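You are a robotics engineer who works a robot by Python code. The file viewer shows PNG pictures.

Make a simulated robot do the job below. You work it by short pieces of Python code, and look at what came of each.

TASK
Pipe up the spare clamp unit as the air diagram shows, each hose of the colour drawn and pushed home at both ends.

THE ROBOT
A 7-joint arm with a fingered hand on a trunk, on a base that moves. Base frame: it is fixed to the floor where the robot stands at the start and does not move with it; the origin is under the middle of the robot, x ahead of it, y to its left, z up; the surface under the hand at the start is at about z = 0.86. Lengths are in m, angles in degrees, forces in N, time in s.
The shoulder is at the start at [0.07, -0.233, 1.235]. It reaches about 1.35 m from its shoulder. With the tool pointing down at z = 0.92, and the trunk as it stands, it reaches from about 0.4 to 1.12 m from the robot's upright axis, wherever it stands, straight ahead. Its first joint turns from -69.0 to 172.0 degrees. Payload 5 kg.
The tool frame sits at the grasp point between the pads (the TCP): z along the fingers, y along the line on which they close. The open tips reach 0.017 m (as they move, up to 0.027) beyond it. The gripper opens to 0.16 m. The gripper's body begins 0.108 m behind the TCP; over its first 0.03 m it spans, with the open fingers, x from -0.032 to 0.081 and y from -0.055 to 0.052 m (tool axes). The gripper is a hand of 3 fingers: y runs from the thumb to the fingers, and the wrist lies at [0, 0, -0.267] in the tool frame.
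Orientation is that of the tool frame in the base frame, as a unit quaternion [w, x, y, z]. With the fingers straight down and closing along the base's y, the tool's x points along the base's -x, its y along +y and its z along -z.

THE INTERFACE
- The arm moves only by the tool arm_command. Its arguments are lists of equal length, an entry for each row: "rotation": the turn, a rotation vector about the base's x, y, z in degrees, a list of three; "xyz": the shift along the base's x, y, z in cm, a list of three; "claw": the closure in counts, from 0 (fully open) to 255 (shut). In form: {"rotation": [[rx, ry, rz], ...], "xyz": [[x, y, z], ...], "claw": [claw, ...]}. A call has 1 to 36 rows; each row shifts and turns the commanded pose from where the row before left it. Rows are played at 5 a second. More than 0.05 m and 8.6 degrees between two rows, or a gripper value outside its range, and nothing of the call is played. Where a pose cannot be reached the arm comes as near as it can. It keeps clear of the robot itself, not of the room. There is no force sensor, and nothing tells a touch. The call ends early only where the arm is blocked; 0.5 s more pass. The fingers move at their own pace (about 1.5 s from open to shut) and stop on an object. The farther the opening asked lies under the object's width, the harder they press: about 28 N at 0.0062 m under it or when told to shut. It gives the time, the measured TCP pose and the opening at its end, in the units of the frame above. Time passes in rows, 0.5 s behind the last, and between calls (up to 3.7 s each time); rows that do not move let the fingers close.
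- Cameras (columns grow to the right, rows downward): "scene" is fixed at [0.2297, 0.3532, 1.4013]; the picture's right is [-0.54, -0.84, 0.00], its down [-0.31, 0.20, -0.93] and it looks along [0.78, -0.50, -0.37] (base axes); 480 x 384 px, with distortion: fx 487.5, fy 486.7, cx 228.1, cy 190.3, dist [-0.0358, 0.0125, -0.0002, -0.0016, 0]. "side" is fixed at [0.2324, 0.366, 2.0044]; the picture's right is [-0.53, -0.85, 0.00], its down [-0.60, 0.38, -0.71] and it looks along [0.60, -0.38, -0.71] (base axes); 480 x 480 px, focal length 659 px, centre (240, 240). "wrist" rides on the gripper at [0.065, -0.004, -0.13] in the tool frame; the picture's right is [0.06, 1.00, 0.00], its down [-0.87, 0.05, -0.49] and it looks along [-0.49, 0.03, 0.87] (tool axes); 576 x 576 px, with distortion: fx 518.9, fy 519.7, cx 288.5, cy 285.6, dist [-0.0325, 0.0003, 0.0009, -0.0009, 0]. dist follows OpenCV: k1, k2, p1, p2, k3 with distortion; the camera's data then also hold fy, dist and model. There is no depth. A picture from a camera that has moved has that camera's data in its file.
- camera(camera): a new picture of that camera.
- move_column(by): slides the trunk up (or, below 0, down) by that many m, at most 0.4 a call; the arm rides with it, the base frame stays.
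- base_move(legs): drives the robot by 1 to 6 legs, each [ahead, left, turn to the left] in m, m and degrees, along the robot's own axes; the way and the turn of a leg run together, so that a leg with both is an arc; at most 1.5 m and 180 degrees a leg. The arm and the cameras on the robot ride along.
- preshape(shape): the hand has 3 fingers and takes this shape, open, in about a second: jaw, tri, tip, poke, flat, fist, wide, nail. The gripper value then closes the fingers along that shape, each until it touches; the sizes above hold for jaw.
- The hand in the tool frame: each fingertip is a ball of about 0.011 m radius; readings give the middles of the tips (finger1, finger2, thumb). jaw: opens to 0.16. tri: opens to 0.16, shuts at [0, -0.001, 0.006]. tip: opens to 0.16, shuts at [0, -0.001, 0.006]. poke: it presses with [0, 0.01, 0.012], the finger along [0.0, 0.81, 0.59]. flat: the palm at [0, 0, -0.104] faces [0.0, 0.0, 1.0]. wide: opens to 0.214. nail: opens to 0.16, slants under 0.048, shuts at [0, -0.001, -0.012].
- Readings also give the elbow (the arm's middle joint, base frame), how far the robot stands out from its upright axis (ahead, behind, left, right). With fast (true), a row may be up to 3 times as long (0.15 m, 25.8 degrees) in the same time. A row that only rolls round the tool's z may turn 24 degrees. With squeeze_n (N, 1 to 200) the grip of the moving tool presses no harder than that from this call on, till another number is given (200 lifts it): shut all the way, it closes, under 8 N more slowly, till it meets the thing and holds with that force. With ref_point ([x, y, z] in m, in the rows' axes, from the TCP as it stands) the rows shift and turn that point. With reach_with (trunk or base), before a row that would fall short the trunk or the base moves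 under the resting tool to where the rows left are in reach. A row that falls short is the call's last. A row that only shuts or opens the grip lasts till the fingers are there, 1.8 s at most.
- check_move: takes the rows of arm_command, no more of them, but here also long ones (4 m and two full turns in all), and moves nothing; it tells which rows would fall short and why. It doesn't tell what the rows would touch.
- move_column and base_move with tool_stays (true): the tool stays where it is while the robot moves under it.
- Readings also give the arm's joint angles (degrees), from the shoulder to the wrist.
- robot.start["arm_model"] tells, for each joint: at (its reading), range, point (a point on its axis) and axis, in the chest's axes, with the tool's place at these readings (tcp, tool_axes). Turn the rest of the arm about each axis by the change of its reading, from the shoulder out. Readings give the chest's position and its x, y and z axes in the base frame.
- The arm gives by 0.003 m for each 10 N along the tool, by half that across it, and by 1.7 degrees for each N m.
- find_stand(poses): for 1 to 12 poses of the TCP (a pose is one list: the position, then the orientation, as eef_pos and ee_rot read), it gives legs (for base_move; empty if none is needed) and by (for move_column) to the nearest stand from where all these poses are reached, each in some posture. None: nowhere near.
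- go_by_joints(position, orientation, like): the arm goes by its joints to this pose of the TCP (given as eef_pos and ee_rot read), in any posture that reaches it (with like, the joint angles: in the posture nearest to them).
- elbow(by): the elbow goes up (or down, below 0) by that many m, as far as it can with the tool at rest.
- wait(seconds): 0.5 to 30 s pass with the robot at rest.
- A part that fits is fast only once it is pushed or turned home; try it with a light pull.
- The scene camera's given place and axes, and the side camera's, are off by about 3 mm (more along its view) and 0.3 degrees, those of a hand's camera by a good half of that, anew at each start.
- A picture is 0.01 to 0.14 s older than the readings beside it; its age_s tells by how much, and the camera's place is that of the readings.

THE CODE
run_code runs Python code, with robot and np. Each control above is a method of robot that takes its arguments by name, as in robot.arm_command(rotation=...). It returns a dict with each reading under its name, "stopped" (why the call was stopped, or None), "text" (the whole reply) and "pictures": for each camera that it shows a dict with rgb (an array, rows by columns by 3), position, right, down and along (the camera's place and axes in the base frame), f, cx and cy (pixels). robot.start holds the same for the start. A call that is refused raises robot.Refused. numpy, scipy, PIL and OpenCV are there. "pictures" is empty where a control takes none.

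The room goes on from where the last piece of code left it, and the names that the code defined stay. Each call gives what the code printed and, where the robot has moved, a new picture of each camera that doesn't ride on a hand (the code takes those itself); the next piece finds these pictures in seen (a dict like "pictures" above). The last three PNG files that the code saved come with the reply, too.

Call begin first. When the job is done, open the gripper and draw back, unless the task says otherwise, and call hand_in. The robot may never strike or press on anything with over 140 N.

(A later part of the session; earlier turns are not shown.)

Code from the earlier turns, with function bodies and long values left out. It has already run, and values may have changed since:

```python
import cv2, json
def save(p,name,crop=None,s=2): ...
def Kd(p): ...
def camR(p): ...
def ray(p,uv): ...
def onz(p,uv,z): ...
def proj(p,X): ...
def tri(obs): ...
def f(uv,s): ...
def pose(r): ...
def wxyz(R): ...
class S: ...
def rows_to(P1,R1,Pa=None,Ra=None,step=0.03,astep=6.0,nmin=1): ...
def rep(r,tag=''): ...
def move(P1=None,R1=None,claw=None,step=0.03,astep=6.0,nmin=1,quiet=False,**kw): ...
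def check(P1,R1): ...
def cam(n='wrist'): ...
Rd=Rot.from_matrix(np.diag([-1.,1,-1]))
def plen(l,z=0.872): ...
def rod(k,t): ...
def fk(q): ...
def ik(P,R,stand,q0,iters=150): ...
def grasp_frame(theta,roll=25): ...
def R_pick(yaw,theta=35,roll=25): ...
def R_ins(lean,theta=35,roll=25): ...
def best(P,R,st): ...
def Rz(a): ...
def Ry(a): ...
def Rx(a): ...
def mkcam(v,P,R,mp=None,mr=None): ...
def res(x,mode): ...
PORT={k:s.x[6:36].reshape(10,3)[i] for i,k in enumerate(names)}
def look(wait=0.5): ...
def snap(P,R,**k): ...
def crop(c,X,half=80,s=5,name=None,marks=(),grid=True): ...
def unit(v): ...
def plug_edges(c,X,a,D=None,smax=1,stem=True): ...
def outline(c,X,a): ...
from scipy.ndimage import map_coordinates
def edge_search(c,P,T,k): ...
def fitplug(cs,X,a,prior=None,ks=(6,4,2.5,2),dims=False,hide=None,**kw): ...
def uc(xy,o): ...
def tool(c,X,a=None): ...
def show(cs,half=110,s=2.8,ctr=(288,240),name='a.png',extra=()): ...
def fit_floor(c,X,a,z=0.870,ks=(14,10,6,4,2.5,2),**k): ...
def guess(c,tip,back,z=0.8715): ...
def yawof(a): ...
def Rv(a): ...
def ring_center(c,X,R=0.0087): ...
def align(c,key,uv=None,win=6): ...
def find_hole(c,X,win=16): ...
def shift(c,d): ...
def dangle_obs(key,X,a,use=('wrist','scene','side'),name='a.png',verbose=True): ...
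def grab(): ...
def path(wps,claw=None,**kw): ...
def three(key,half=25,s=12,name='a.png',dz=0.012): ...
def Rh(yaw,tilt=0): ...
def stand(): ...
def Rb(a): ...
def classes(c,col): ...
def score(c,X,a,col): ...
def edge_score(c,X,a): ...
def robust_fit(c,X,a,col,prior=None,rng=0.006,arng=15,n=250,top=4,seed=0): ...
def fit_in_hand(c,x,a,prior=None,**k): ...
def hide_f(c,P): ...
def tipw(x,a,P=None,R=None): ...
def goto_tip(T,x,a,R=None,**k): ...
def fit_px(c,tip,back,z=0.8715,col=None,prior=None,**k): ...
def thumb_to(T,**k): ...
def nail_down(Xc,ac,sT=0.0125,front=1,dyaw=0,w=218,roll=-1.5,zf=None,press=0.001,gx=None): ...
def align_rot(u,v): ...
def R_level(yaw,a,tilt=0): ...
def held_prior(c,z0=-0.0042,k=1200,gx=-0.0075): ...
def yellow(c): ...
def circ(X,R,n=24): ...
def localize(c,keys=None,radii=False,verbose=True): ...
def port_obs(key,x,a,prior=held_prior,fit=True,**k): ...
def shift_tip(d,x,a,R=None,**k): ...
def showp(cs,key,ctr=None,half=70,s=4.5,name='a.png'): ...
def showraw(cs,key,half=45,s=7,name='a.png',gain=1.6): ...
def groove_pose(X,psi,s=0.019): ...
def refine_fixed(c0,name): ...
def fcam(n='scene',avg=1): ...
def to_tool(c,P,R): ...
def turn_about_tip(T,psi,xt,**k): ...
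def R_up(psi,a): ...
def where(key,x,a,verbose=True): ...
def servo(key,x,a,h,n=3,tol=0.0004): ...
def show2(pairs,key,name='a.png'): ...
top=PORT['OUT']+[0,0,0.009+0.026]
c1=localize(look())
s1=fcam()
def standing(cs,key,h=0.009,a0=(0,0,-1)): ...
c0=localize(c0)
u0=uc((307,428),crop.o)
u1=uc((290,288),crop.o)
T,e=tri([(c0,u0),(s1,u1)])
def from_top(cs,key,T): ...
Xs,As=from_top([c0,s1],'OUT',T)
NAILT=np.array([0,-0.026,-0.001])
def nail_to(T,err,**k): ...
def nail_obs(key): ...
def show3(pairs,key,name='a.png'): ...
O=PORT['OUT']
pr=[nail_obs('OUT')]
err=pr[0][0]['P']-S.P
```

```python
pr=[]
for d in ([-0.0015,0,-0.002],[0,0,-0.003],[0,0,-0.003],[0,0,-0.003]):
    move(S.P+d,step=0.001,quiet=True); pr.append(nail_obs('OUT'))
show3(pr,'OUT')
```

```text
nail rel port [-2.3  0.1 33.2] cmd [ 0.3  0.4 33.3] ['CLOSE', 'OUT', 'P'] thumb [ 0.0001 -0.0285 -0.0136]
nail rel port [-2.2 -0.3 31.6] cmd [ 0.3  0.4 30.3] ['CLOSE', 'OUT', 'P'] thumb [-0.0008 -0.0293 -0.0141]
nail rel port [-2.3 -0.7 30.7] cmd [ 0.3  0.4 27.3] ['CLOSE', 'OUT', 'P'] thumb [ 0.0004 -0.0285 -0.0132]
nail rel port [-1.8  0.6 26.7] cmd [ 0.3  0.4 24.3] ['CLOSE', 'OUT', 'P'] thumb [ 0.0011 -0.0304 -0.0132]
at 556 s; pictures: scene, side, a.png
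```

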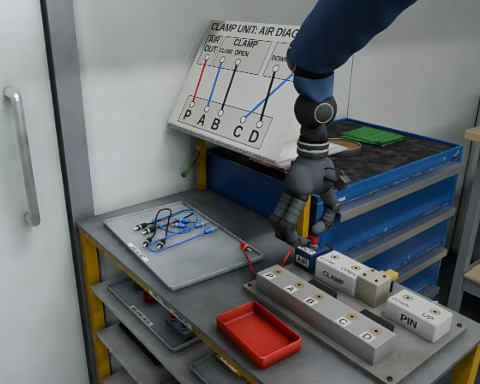

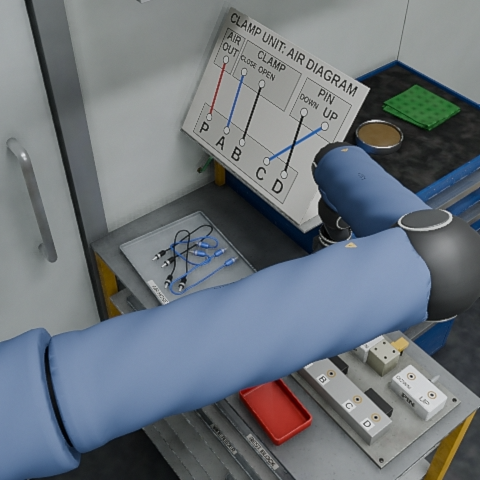

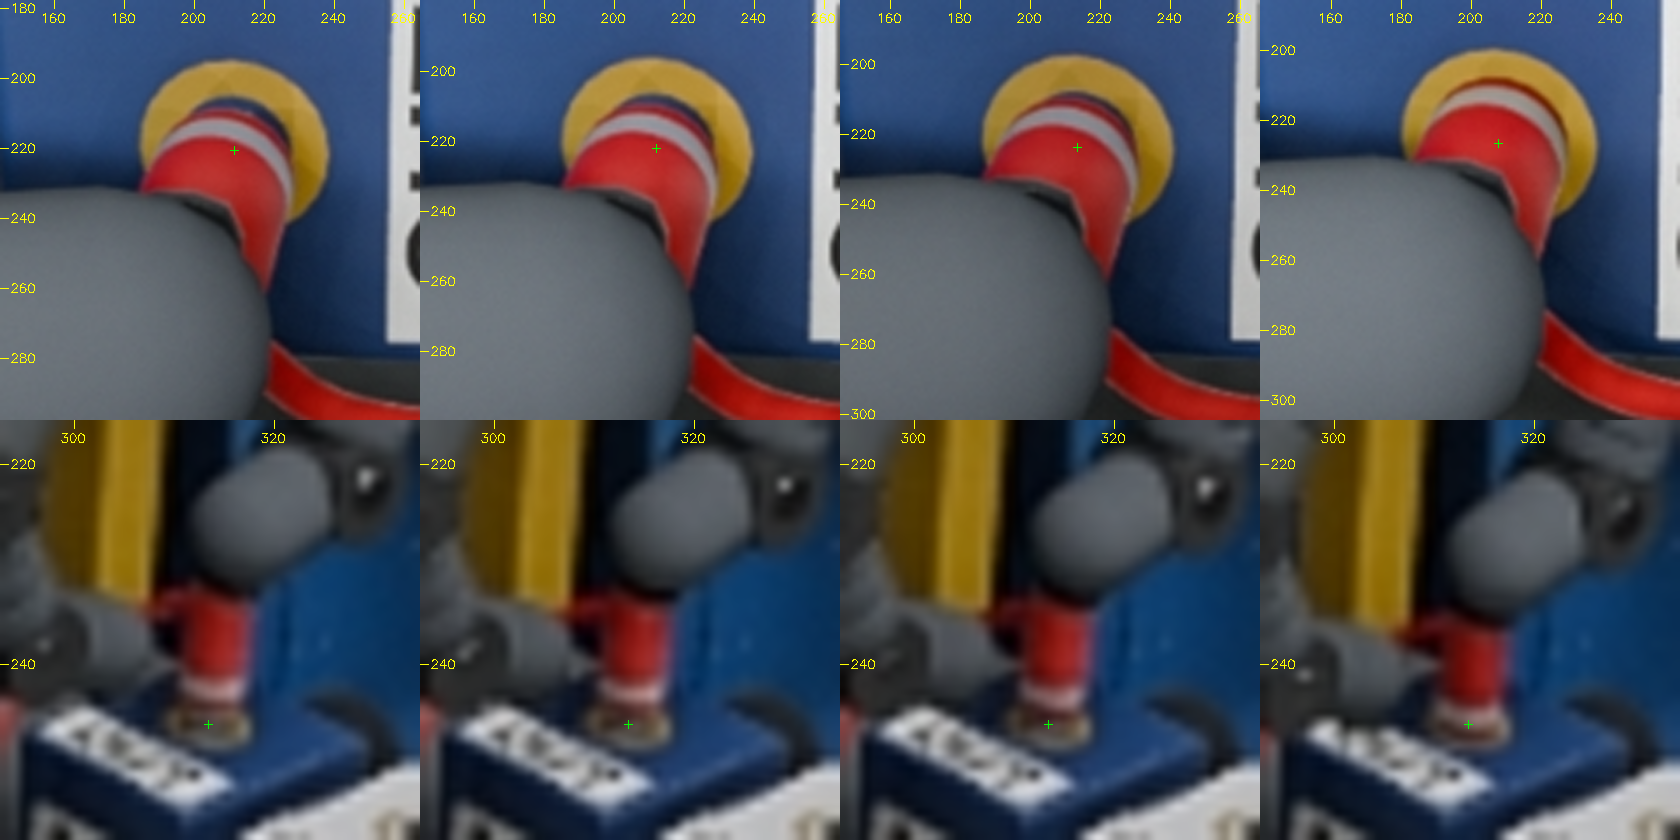

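```python
pr=[]
for d in ([0,0,-0.002],[0,0,-0.002]):
    move(S.P+d,step=0.001,quiet=True); pr.append(nail_obs('OUT'))
move(S.P+[0,0,0.02],step=0.004,quiet=True); pr.append(nail_obs('OUT'))
move(S.P+[-0.05,-0.02,0.0],claw=150,quiet=True); pr.append(nail_obs('OUT'))
show3(pr,'OUT')
c,s1=pr[-1]; Xs,As=from_top([c,s1],'OUT',O+[0,0,0.0265])
save(np.hstack([crop(c,O+[0,0,0.012],60,6,marks=outline(c,Xs,As)),crop(c,O+[0,0,0.012],60,6)]),'b.png',s=1)
```

```text
nail rel port [-1.9  0.3 25.8] cmd [ 0.3  0.4 22.3] ['CLOSE', 'OUT', 'P'] thumb [-0.0002 -0.0286 -0.0147]
nail rel port [-1.7 -0.4 24.4] cmd [ 0.3  0.4 20.3] ['CLOSE', 'OUT'] thumb [ 0.0002 -0.029  -0.0154]
nail rel port [-1.9  0.6 38.8] cmd [ 0.3  0.4 40.3] ['CLOSE', 'OUT', 'P'] thumb [ 0.     -0.0289 -0.0131]
nail rel port [-51.7 -19.4  39.1] cmd [-49.7 -19.6  40.3] ['CLOSE', 'OPEN', 'OUT'] thumb [ 0.0007 -0.045   0.    ]
standing OUT shoulder [-2.2 -0.   3.6] axis [ 0.1192 -0.0016 -0.9929] top [-5.4  0.  29.5]
at 562 s; pictures: scene, side, a.png, b.png
```

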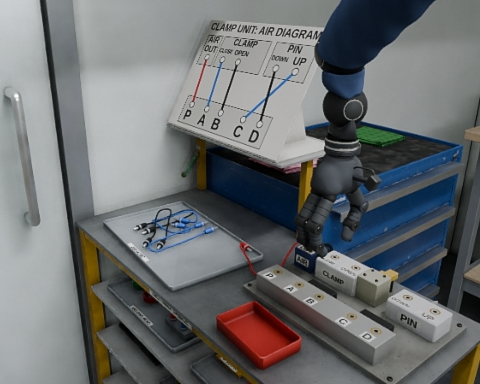

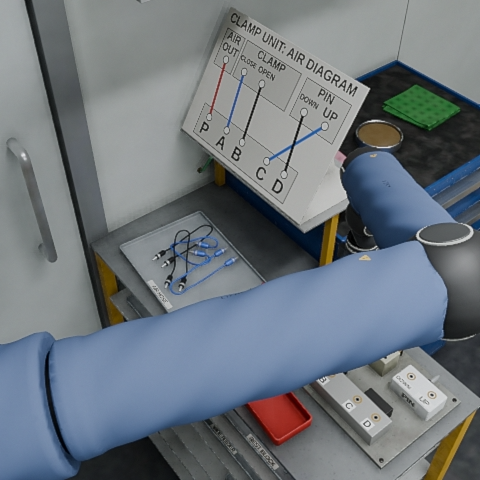

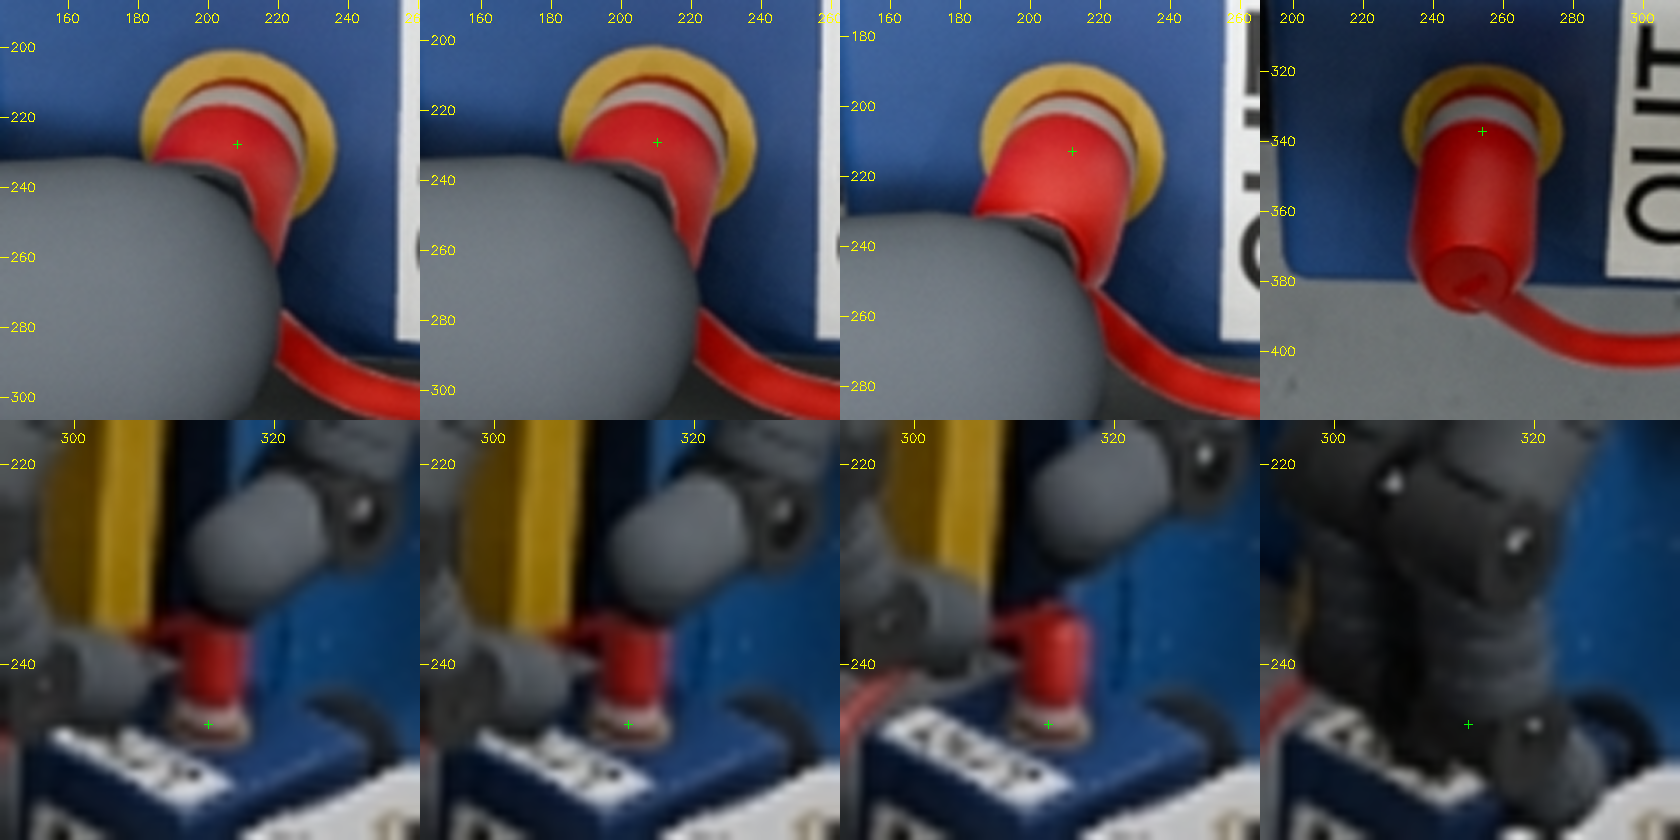

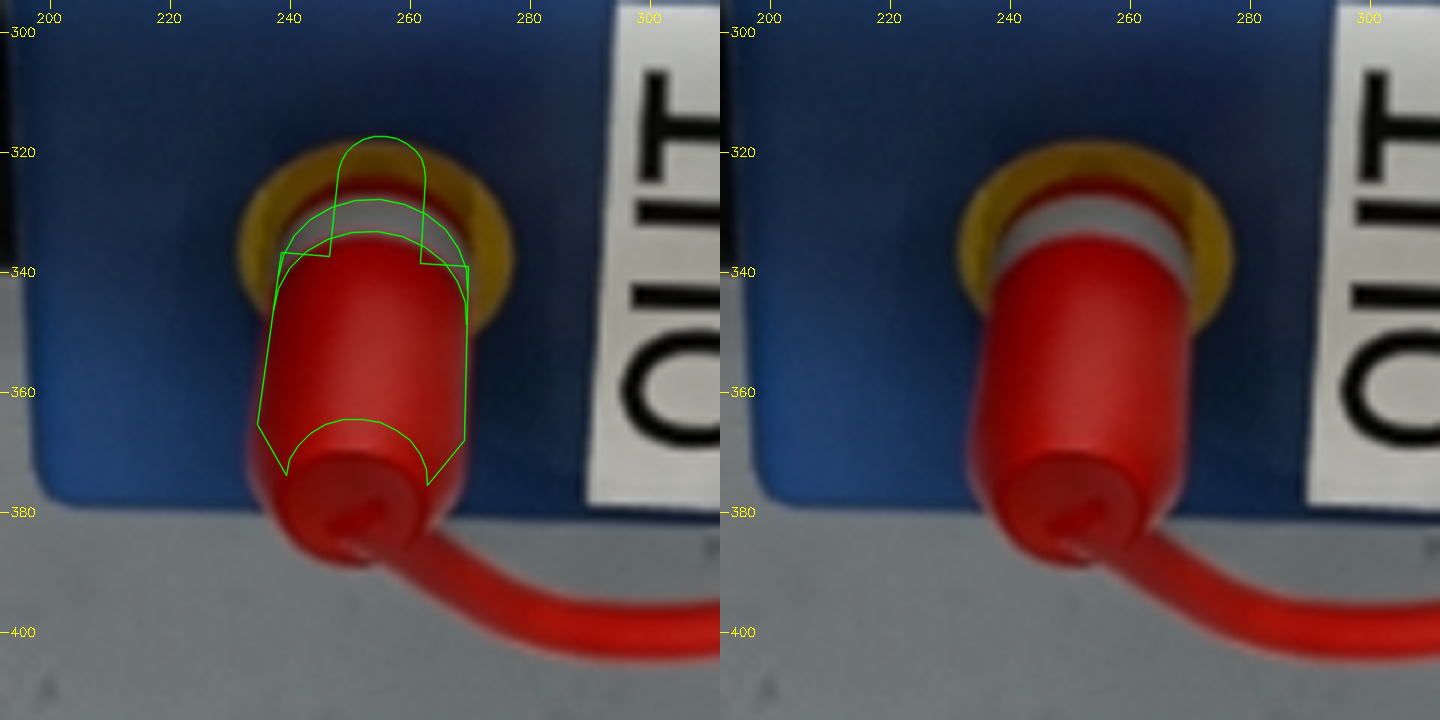

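```python
move([S.P[0],S.P[1],1.02],quiet=True)
move([0.95,-0.10,1.05],Rz(0)*Rd,claw=100,quiet=True)
cT=snap([1.12,-0.06,1.02],Rz(0)*Rd)
save(cT,'a.png',s=2)
print(S.last['text'])
```

```text
t 566.5 P [ 1.1203 -0.058   1.019 ] err mm [ 0.3  2.  -1. ] rot err [ 0.   0.2 -0.1] w 0.0967 stop None q [99.4, 2.8, -108.3, 98.7, -71.3, 6.5, 10.8]
time: 567.0
eef_pos: [1.1199, -0.058, 1.0188]
ee_rot: [0.0, 0.001, 1.0, 0.0]
gripper_width: 0.0967
shape: nail
fingertips: [[0.0148, 0.0587, 0.0062], [-0.0149, 0.0595, 0.0064], [-0.0002, -0.0597, 0.0052]]
joint angles: [99.3, 2.9, -108.3, 98.8, -71.1, 6.4, 10.8]
elbow: [0.7166, -0.0661, 1.5185]
trunk travel left (down, up): [-0.826, 0.114]
robot x, y, heading: [0.8793, 0.582, -84.7]
stands out: [0.754, 0.28, 0.28, 0.317]
chest position: [0.88, 0.5737, 1.4361]
chest axes: [[0.0923, -0.9957, -0.005], [0.9957, 0.0923, 0.0011], [-0.0007, -0.0051, 1.0]]
at 567 s; pictures: scene, side, a.png
```

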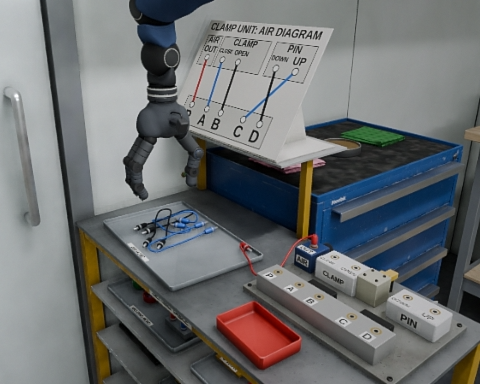

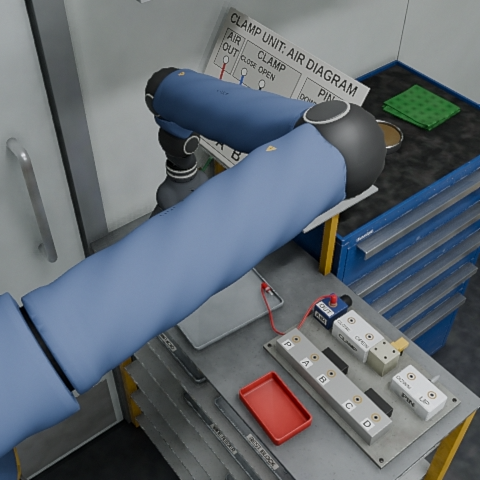

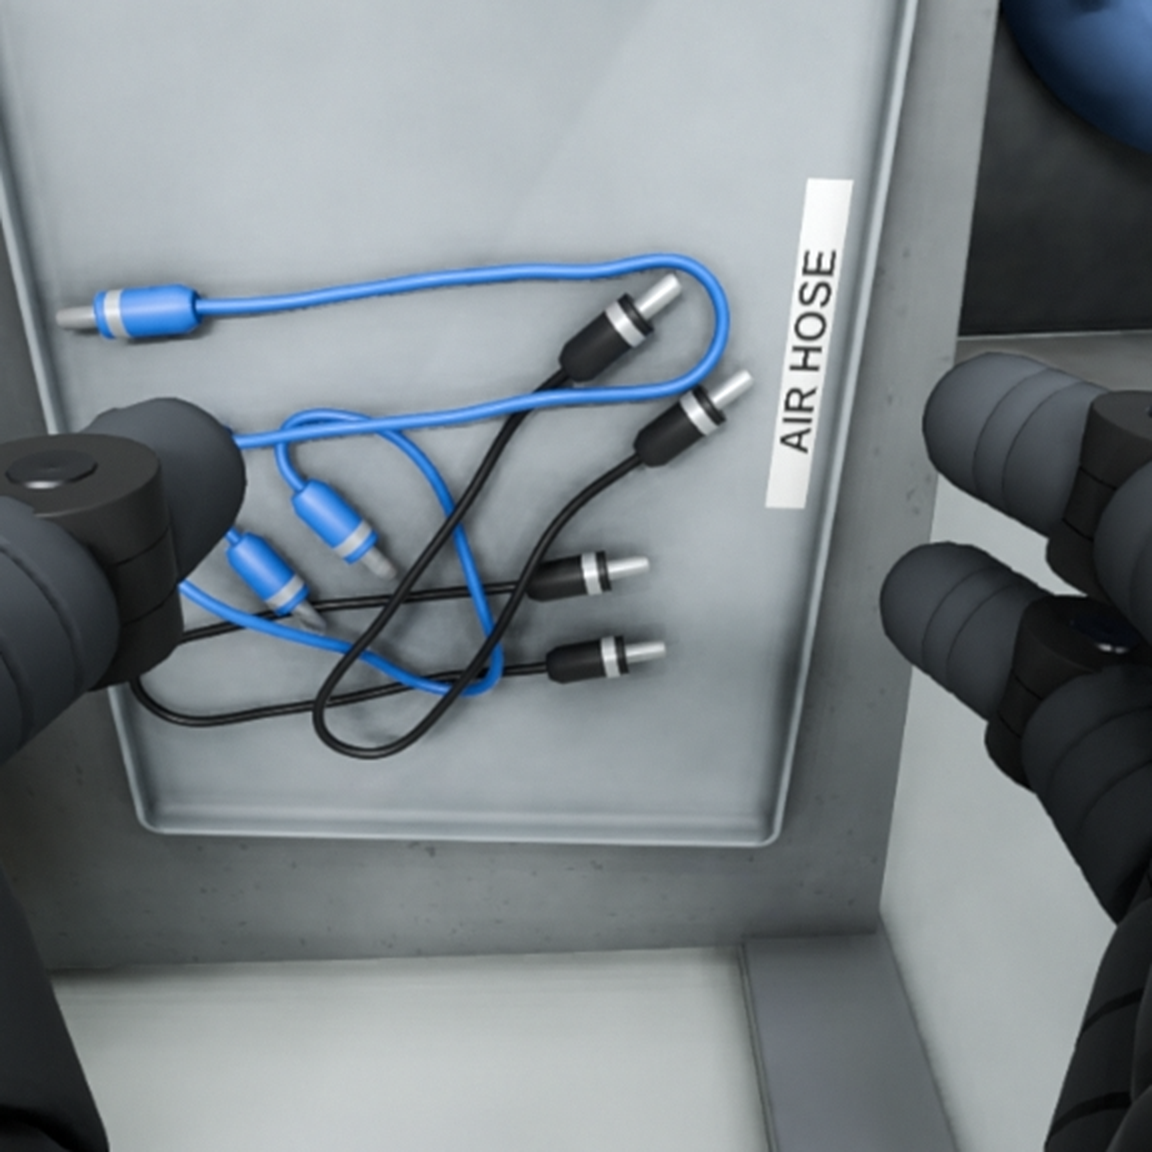

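```python
move([1.08,-0.06,1.05],quiet=True)
ims=[]
for sh in ['tri','tip']:
    r=robot.preshape(shape=sh); S.claw=0
    for cl in [150,200,230,255]:
        move(claw=cl,quiet=True,squeeze_n=5); r=robot.wait(seconds=1.5); print(sh,cl,r['gripper_width'],r['fingertips'])
        if cl==230: ims.append(np.asarray(cam()['rgb']))
r=robot.preshape(shape='nail'); S.claw=0
for cl in [150,200,218,230,240,255]:
    move(claw=cl,quiet=True,squeeze_n=5); r=robot.wait(seconds=1.5); print('nail',cl,r['gripper_width'],r['fingertips'])
    if cl==230: ims.append(np.asarray(cam()['rgb']))
save(np.hstack(ims),'a.png',s=1)
```

```text
tri 150 0.0653 [[0.015, 0.0434, 0.0071], [-0.0146, 0.0426, 0.0061], [0.0001, -0.0451, 0.0044]]
tri 200 0.036 [[0.015, 0.0278, 0.0063], [-0.0154, 0.028, 0.0059], [0.0001, -0.0292, 0.0041]]
tri 230 0.0164 [[0.0149, 0.0185, 0.006], [-0.015, 0.0185, 0.0066], [0.0004, -0.0193, 0.0045]]
tri 255 0.0 [[0.0153, 0.0071, 0.0061], [-0.0146, 0.0053, 0.0046], [-0.0003, -0.0079, 0.0044]]
tip 150 0.0662 [[0.0147, 0.0439, 0.0065], [-0.0151, 0.043, 0.0056], [-0.0008, -0.0451, 0.0047]]
tip 200 0.0355 [[0.0145, 0.0282, 0.007], [-0.0149, 0.0283, 0.0058], [-0.0004, -0.0292, 0.0044]]
tip 230 0.0151 [[0.0144, 0.0195, 0.0057], [-0.0144, 0.0181, 0.0072], [-0.0003, -0.0195, 0.0052]]
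tip 255 0.0 [[0.015, 0.0068, 0.0069], [-0.0154, 0.0058, 0.0059], [-0.0002, -0.0071, 0.004]]
nail 150 0.0681 [[0.0146, 0.04, 0.0008], [-0.015, 0.0401, 0.0023], [-0.0002, -0.0418, 0.0038]]
nail 200 0.0355 [[0.0152, 0.0278, -0.0123], [-0.015, 0.0282, -0.0117], [0.0005, -0.0296, -0.014]]
nail 218 0.0234 [[0.0155, 0.0219, -0.0117], [-0.0146, 0.0219, -0.0114], [0.0, -0.023, -0.0144]]
nail 230 0.0157 [[0.0155, 0.0178, -0.0107], [-0.0147, 0.0185, -0.0118], [0.0003, -0.019, -0.0129]]
nail 240 0.0098 [[0.0148, 0.0146, -0.0117], [-0.0151, 0.015, -0.0123], [0.0002, -0.0164, -0.0136]]
nail 255 0.0 [[0.0141, 0.0053, -0.0121], [-0.0148, 0.0061, -0.013], [-0.0001, -0.0094, -0.0144]]
at 614 s; pictures: scene, side, a.png
```

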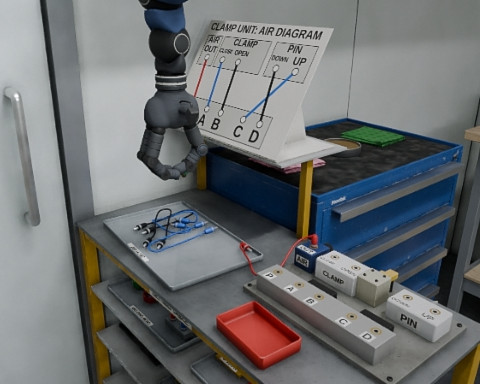

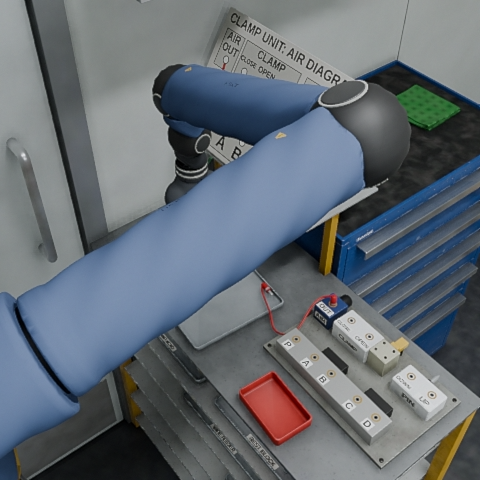

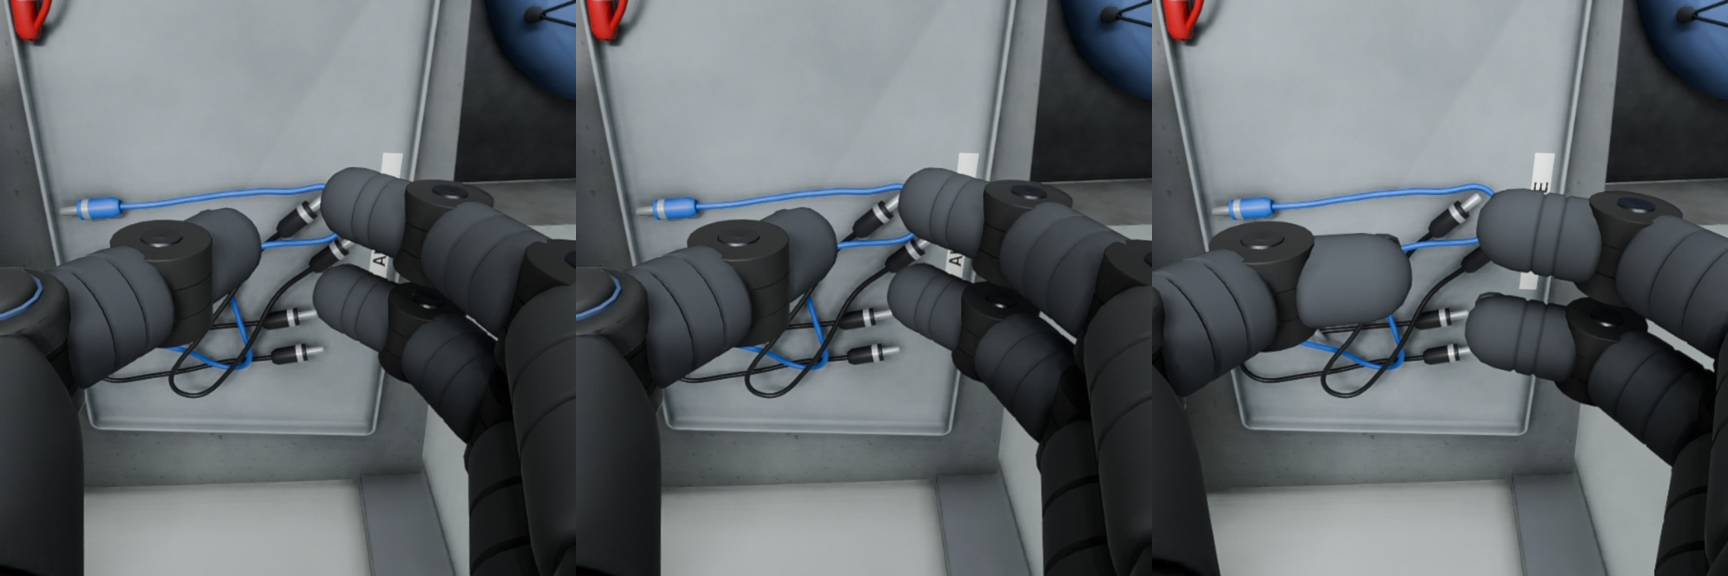

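```python
move(claw=100,quiet=True)
c1=snap([1.02,-0.15,1.0],Rz(0)*Rd,quiet=True)
c2=snap([0.80,-0.22,1.06],Rz(-90)*Rd,quiet=True)
save(np.hstack([c1['rgb'],c2['rgb']]),'a.png',s=1.6)
sc=fcam('scene'); crop(sc,(340,290),90,6,'b.png')
print(robot.start['arm_model'])
```

```text
{'at': [136.32, 40.26, -114.06, 114.06, -83.7, 34.05, 68.21], 'range': [[-66.0, 170.0], [-23.0, 147.0], [-147.0, 147.0], [2.0, 144.0], [-84.0, 84.0], [-115.0, 115.0], [-172.0, 172.0]], 'point': [[0.0653, -0.1404, 0.0014], [0.0653, -0.2283, 0.0017], [0.1537, -0.3368, 0.0954], [0.3865, -0.5637, 0.3197], [0.5964, -0.1937, 0.301], [0.6459, -0.2138, 0.2234], [0.6463, -0.2142, 0.1684]], 'axis': [[0.0, -1.0, 0.004], [0.7258, -0.0027, -0.6879], [0.5249, -0.6441, 0.5564], [-0.4814, 0.3144, 0.8181], [0.7655, -0.3038, 0.5672], [0.3714, 0.9285, -0.004], [0.0068, -0.007, -1.0]], 'slides': [False, False, False, False, False, False, False], 'tcp': [0.6478, -0.2157, -0.0433], 'tool_axes': [[-1.0, 0.0002, -0.0068], [0.0003, 1.0, -0.007], [0.0068, -0.007, -1.0]]}
at 621 s; pictures: scene, side, a.png, b.png
```

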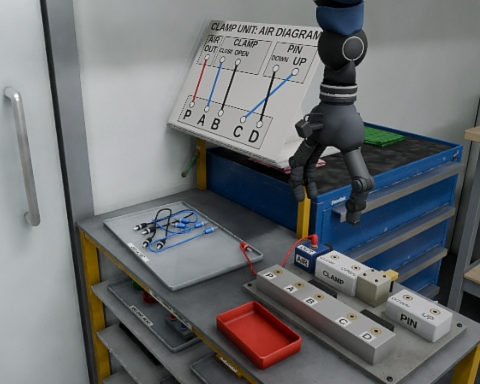

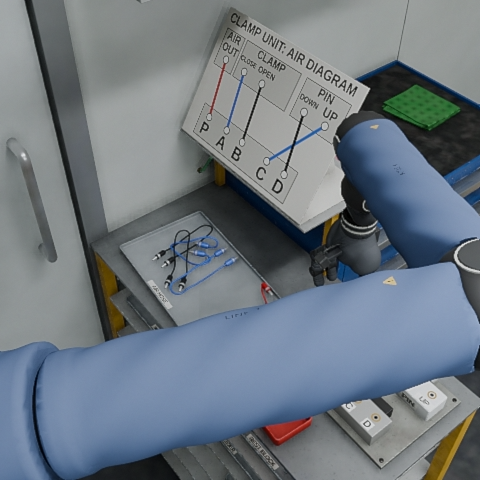

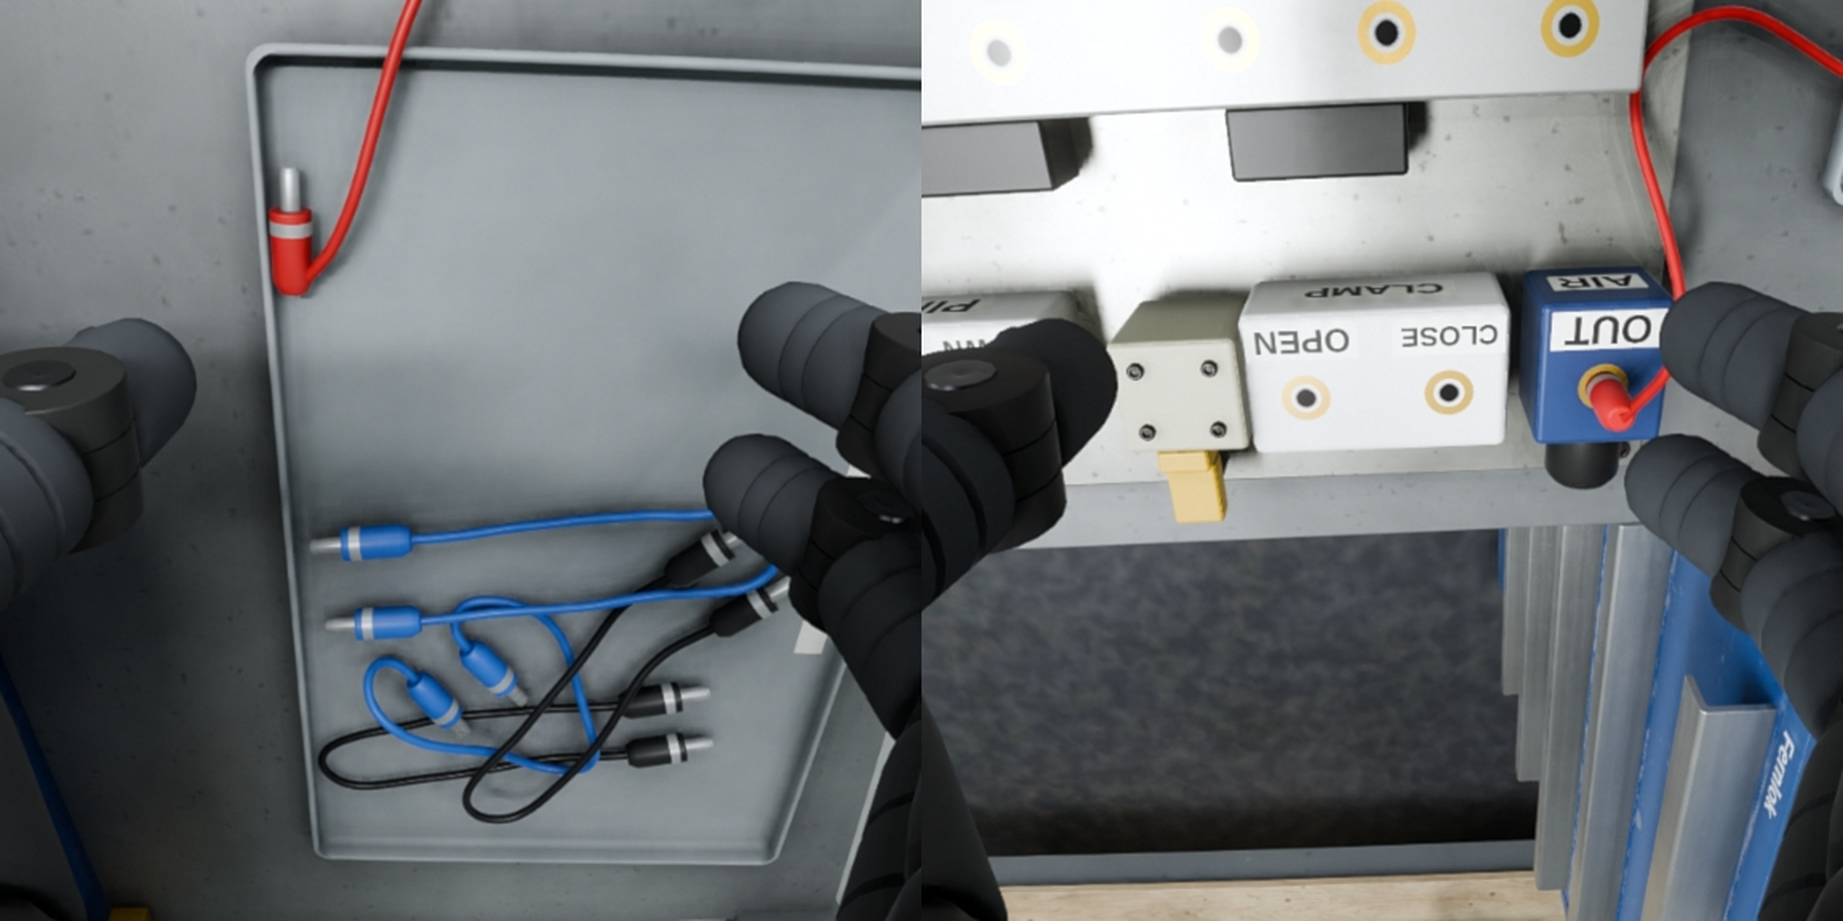

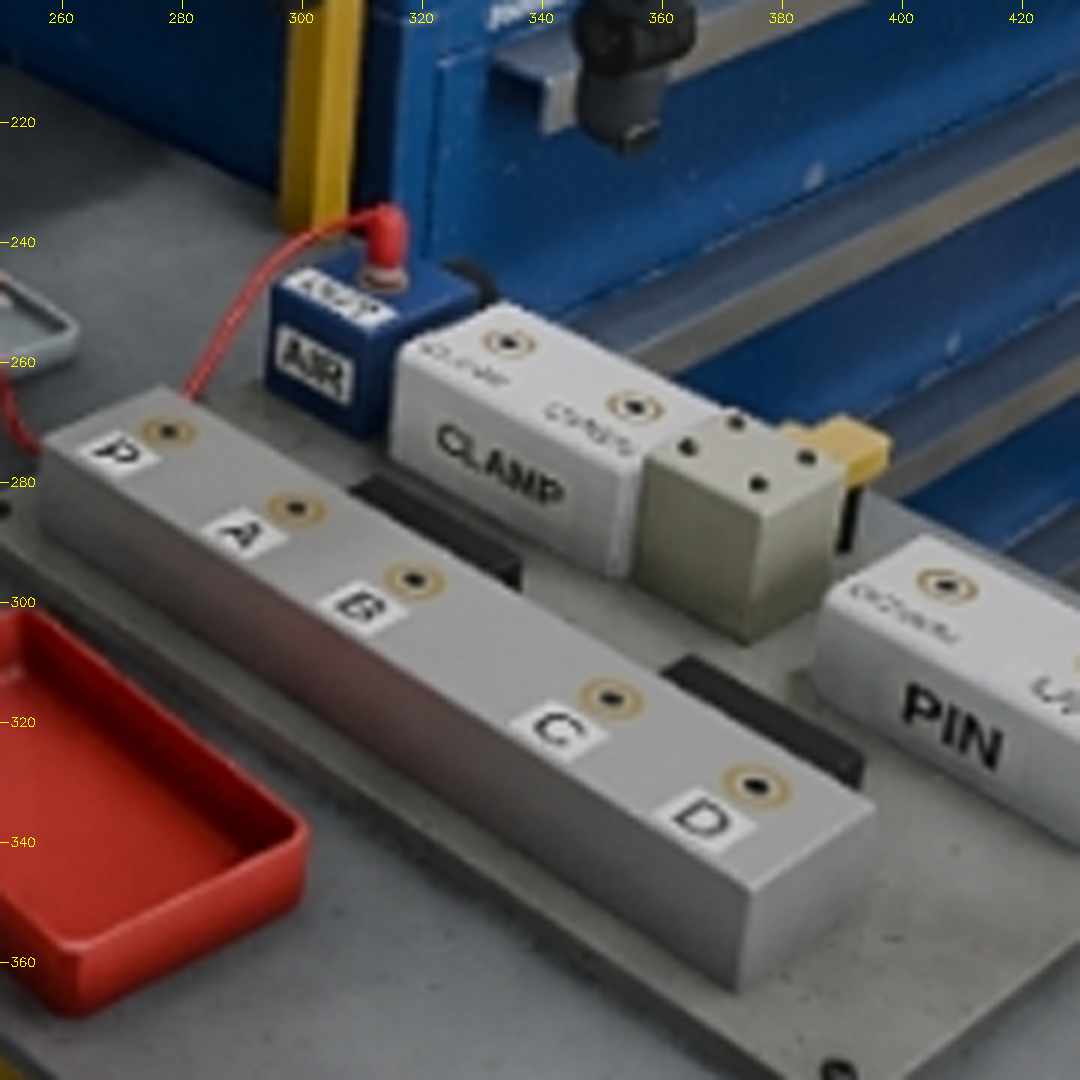

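```python
def colmask(c,col):
    a=np.asarray(c['rgb']).astype(np.float32); r,g,b=a[...,0],a[...,1],a[...,2]
    if col=='red': m=(r-(g+b)/2)/(r+20)*2-0.3
    elif col=='blue': m=(b-r)/(b+20)*2.5-0.4
    else: m=(70-a.mean(2))/30
    return cv2.GaussianBlur(np.clip(m,0,1),(0,0),1.2)
def hose3d(c1,uv,others,col=None,zr=(0.86,0.99)):
    col=col or S.col; M=colmask(c1,col)
    # snap to centre line
    u=np.array(uv,float)
    for i in range(4):
        yy,xx=np.mgrid[-7:8,-7:8]; w=map_coordinates(M,[u[1]+yy,u[0]+xx],order=1)*(xx**2+yy**2<=49)
        u=u+np.array([(w*xx).sum(),(w*yy).sum()])/max(w.sum(),1e-6)
    zs=np.arange(*zr,0.0005); X=np.array([onz(c1,u,z) for z in zs]); sc=np.zeros(len(zs))
    for c in others:
        p=proj(c,X); sc+=map_coordinates(cv2.GaussianBlur(colmask(c,col),(0,0),2),[p[:,1],p[:,0]],order=1,cval=0)
    i=np.argmax(sc); return X[i],sc[i]
c1=snap([0.94,-0.19,0.99],Rz(0)*Rd,quiet=True)
c2=snap([0.94,-0.13,0.99],Rz(0)*Rd,quiet=True)
save(np.hstack([crop(c,(288,288),288,1.6) for c in (c1,c2)]),'a.png',s=1)
```

```text
at 626 s; pictures: scene, side, a.png
```

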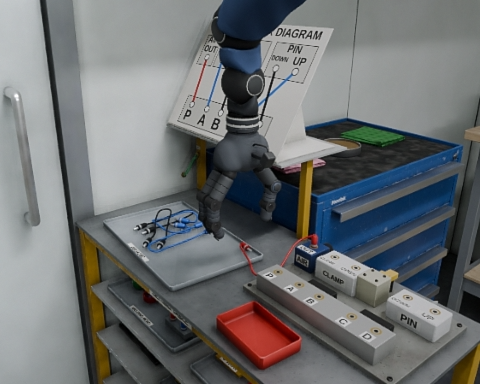

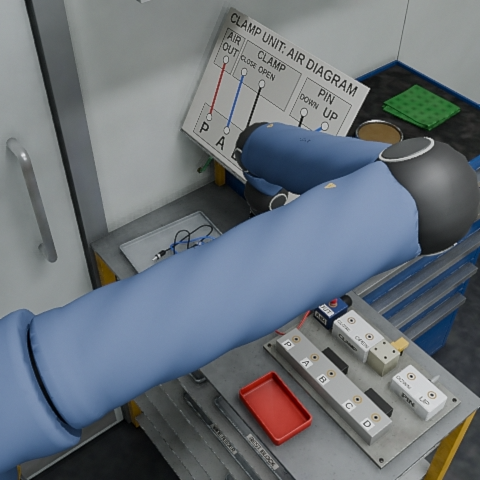

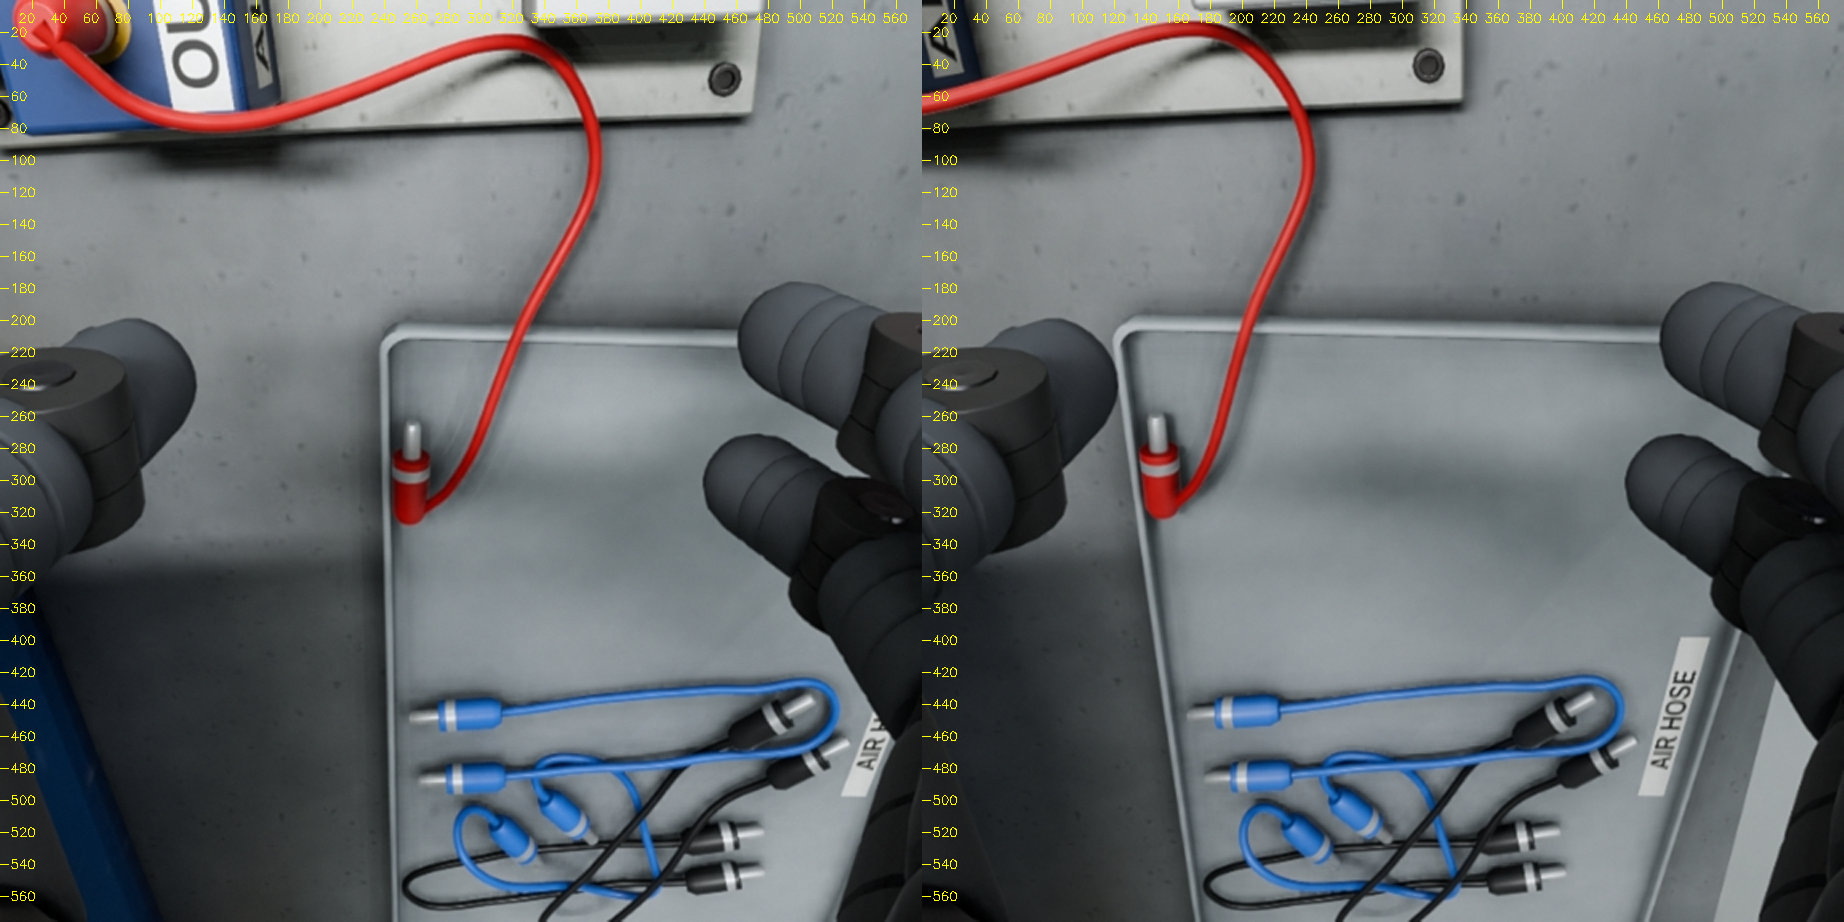

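```python
np.set_printoptions(precision=4,suppress=True)
for uv in [(362,60),(372,100),(366,130),(352,155),(338,180),(325,208),(312,240),(302,268),(290,295),(275,313)]:
    print(uv,*hose3d(c1,uv,[c2],zr=(0.855,0.90)))
print('plate edge',onz(c1,(370,74),0.869),'rim',onz(c1,(330,208),0.874),onz(c1,(241,260),0.874),onz(c1,(243,440),0.874))
print(onz(c1,(257,264),0.8715),onz(c1,(256,325),0.8715))
```

```text
(362, 60) [ 0.8957 -0.1605  0.877 ] 0.9093597531318665
(372, 100) [ 0.913  -0.1534  0.8715] 0.9176364541053772
(366, 130) [ 0.9266 -0.1546  0.871 ] 0.8886983394622803
(352, 155) [ 0.9392 -0.1593  0.8705] 0.8425142168998718
(338, 180) [ 0.9516 -0.165   0.872 ] 0.8550117611885071
(325, 208) [ 0.9651 -0.1708  0.8745] 0.894241988658905
(312, 240) [ 0.9825 -0.1759  0.876 ] 0.8801276683807373
(302, 268) [ 0.9986 -0.1801  0.8765] 0.8611059784889221
(290, 295) [ 1.0158 -0.1859  0.875 ] 0.8604214191436768
(275, 313) [ 1.0116 -0.1937  0.9   ] 0.997968852519989
plate edge [ 0.9023 -0.1552  0.869 ] rim [ 0.9656 -0.1678  0.874 ] [ 0.9972 -0.2119  0.874 ] [ 1.1288 -0.209   0.874 ]
[ 1.0004 -0.2035  0.8715] [ 1.0396 -0.2029  0.8715]
at 626 s; pictures: none, as the robot has not moved
```

```python
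robot.preshape(shape='tip'); S.claw=0
move(claw=228,quiet=True,squeeze_n=6); robot.wait(seconds=1.5)
R=Rz(-17)*Rd; H=np.array([1.000,-0.1805,0.8765]); G=H+R.apply([0,0.006,0])
move([G[0],G[1],0.95],R,quiet=True)
c=snap([G[0],G[1],0.902],R,step=0.015)
print(c['tips'])
show([c],half=150,s=3,ctr=(288,280),extra=[H]+[c['P']+c['R'].apply(t)+[0,0,0.8855-0.902] for t in c['tips']])
```

```text
t 634.1 P [ 0.9993 -0.1742  0.9003] err mm [-2.5  0.6 -1.7] rot err [ 0.2  0.1 -0.2] w 0.0161 stop None q [96.2, 10.1, -121.3, 90.5, -59.9, 5.8, 12.8]
[[ 0.0152  0.0187  0.0061]
 [-0.0148  0.019   0.007 ]
 [ 0.0003 -0.0192  0.0045]]
at 635 s; pictures: scene, side, a.png
```

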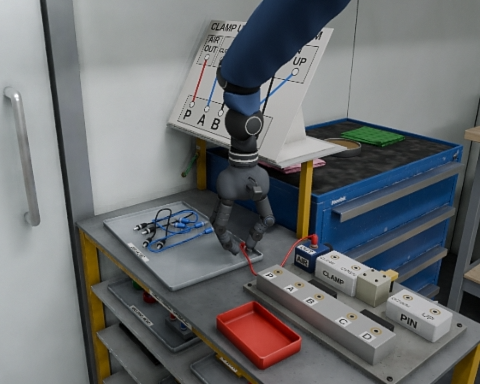

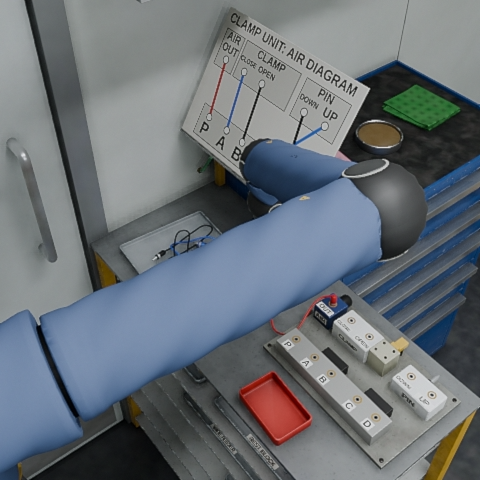

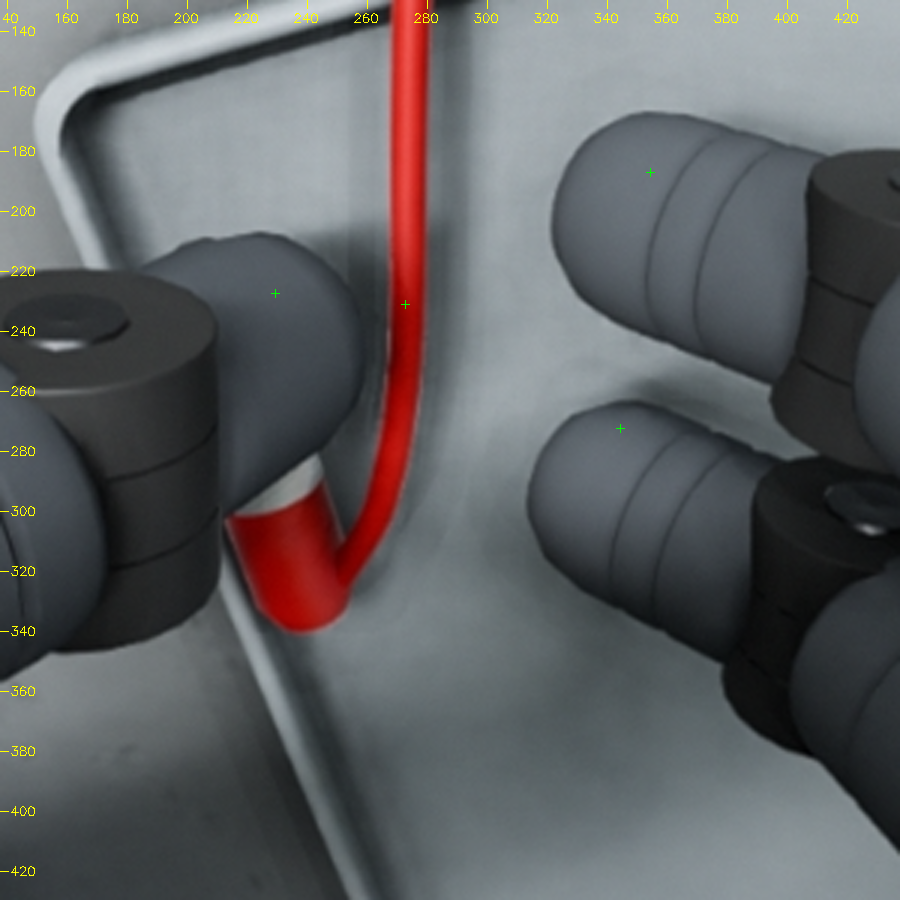

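```python
c0=snap([G[0]-0.001,G[1],0.8855],R,step=0.006)
move(claw=255,squeeze_n=6,quiet=True); c1=look(2.0); print(c1['tips'],c1['w'])
c2=snap(S.P+[0,0.005,0.025],R,step=0.008)
show([c0,c1,c2],half=130,s=2.4,ctr=(288,280))
```

```text
t 635.6 P [ 0.9989 -0.1739  0.8834] err mm [-1.9  0.9 -2.1] rot err [ 0.2  0.1 -0.2] w 0.0161 stop None q [95.0, 9.9, -121.7, 89.7, -59.3, 5.0, 12.3]
[[ 0.0155  0.0074  0.0068]
 [-0.0149  0.0062  0.0072]
 [-0.0002 -0.0108  0.0059]] 0.0
 t 640.5 P [ 0.9991 -0.1687  0.9097] err mm [-1.7  1.1 -0.8] rot err [ 0.2  0.1 -0.2] w 0.0 stop None q [96.9, 10.4, -121.2, 91.6, -59.9, 5.9, 13.5]
at 641 s; pictures: scene, side, a.png
```

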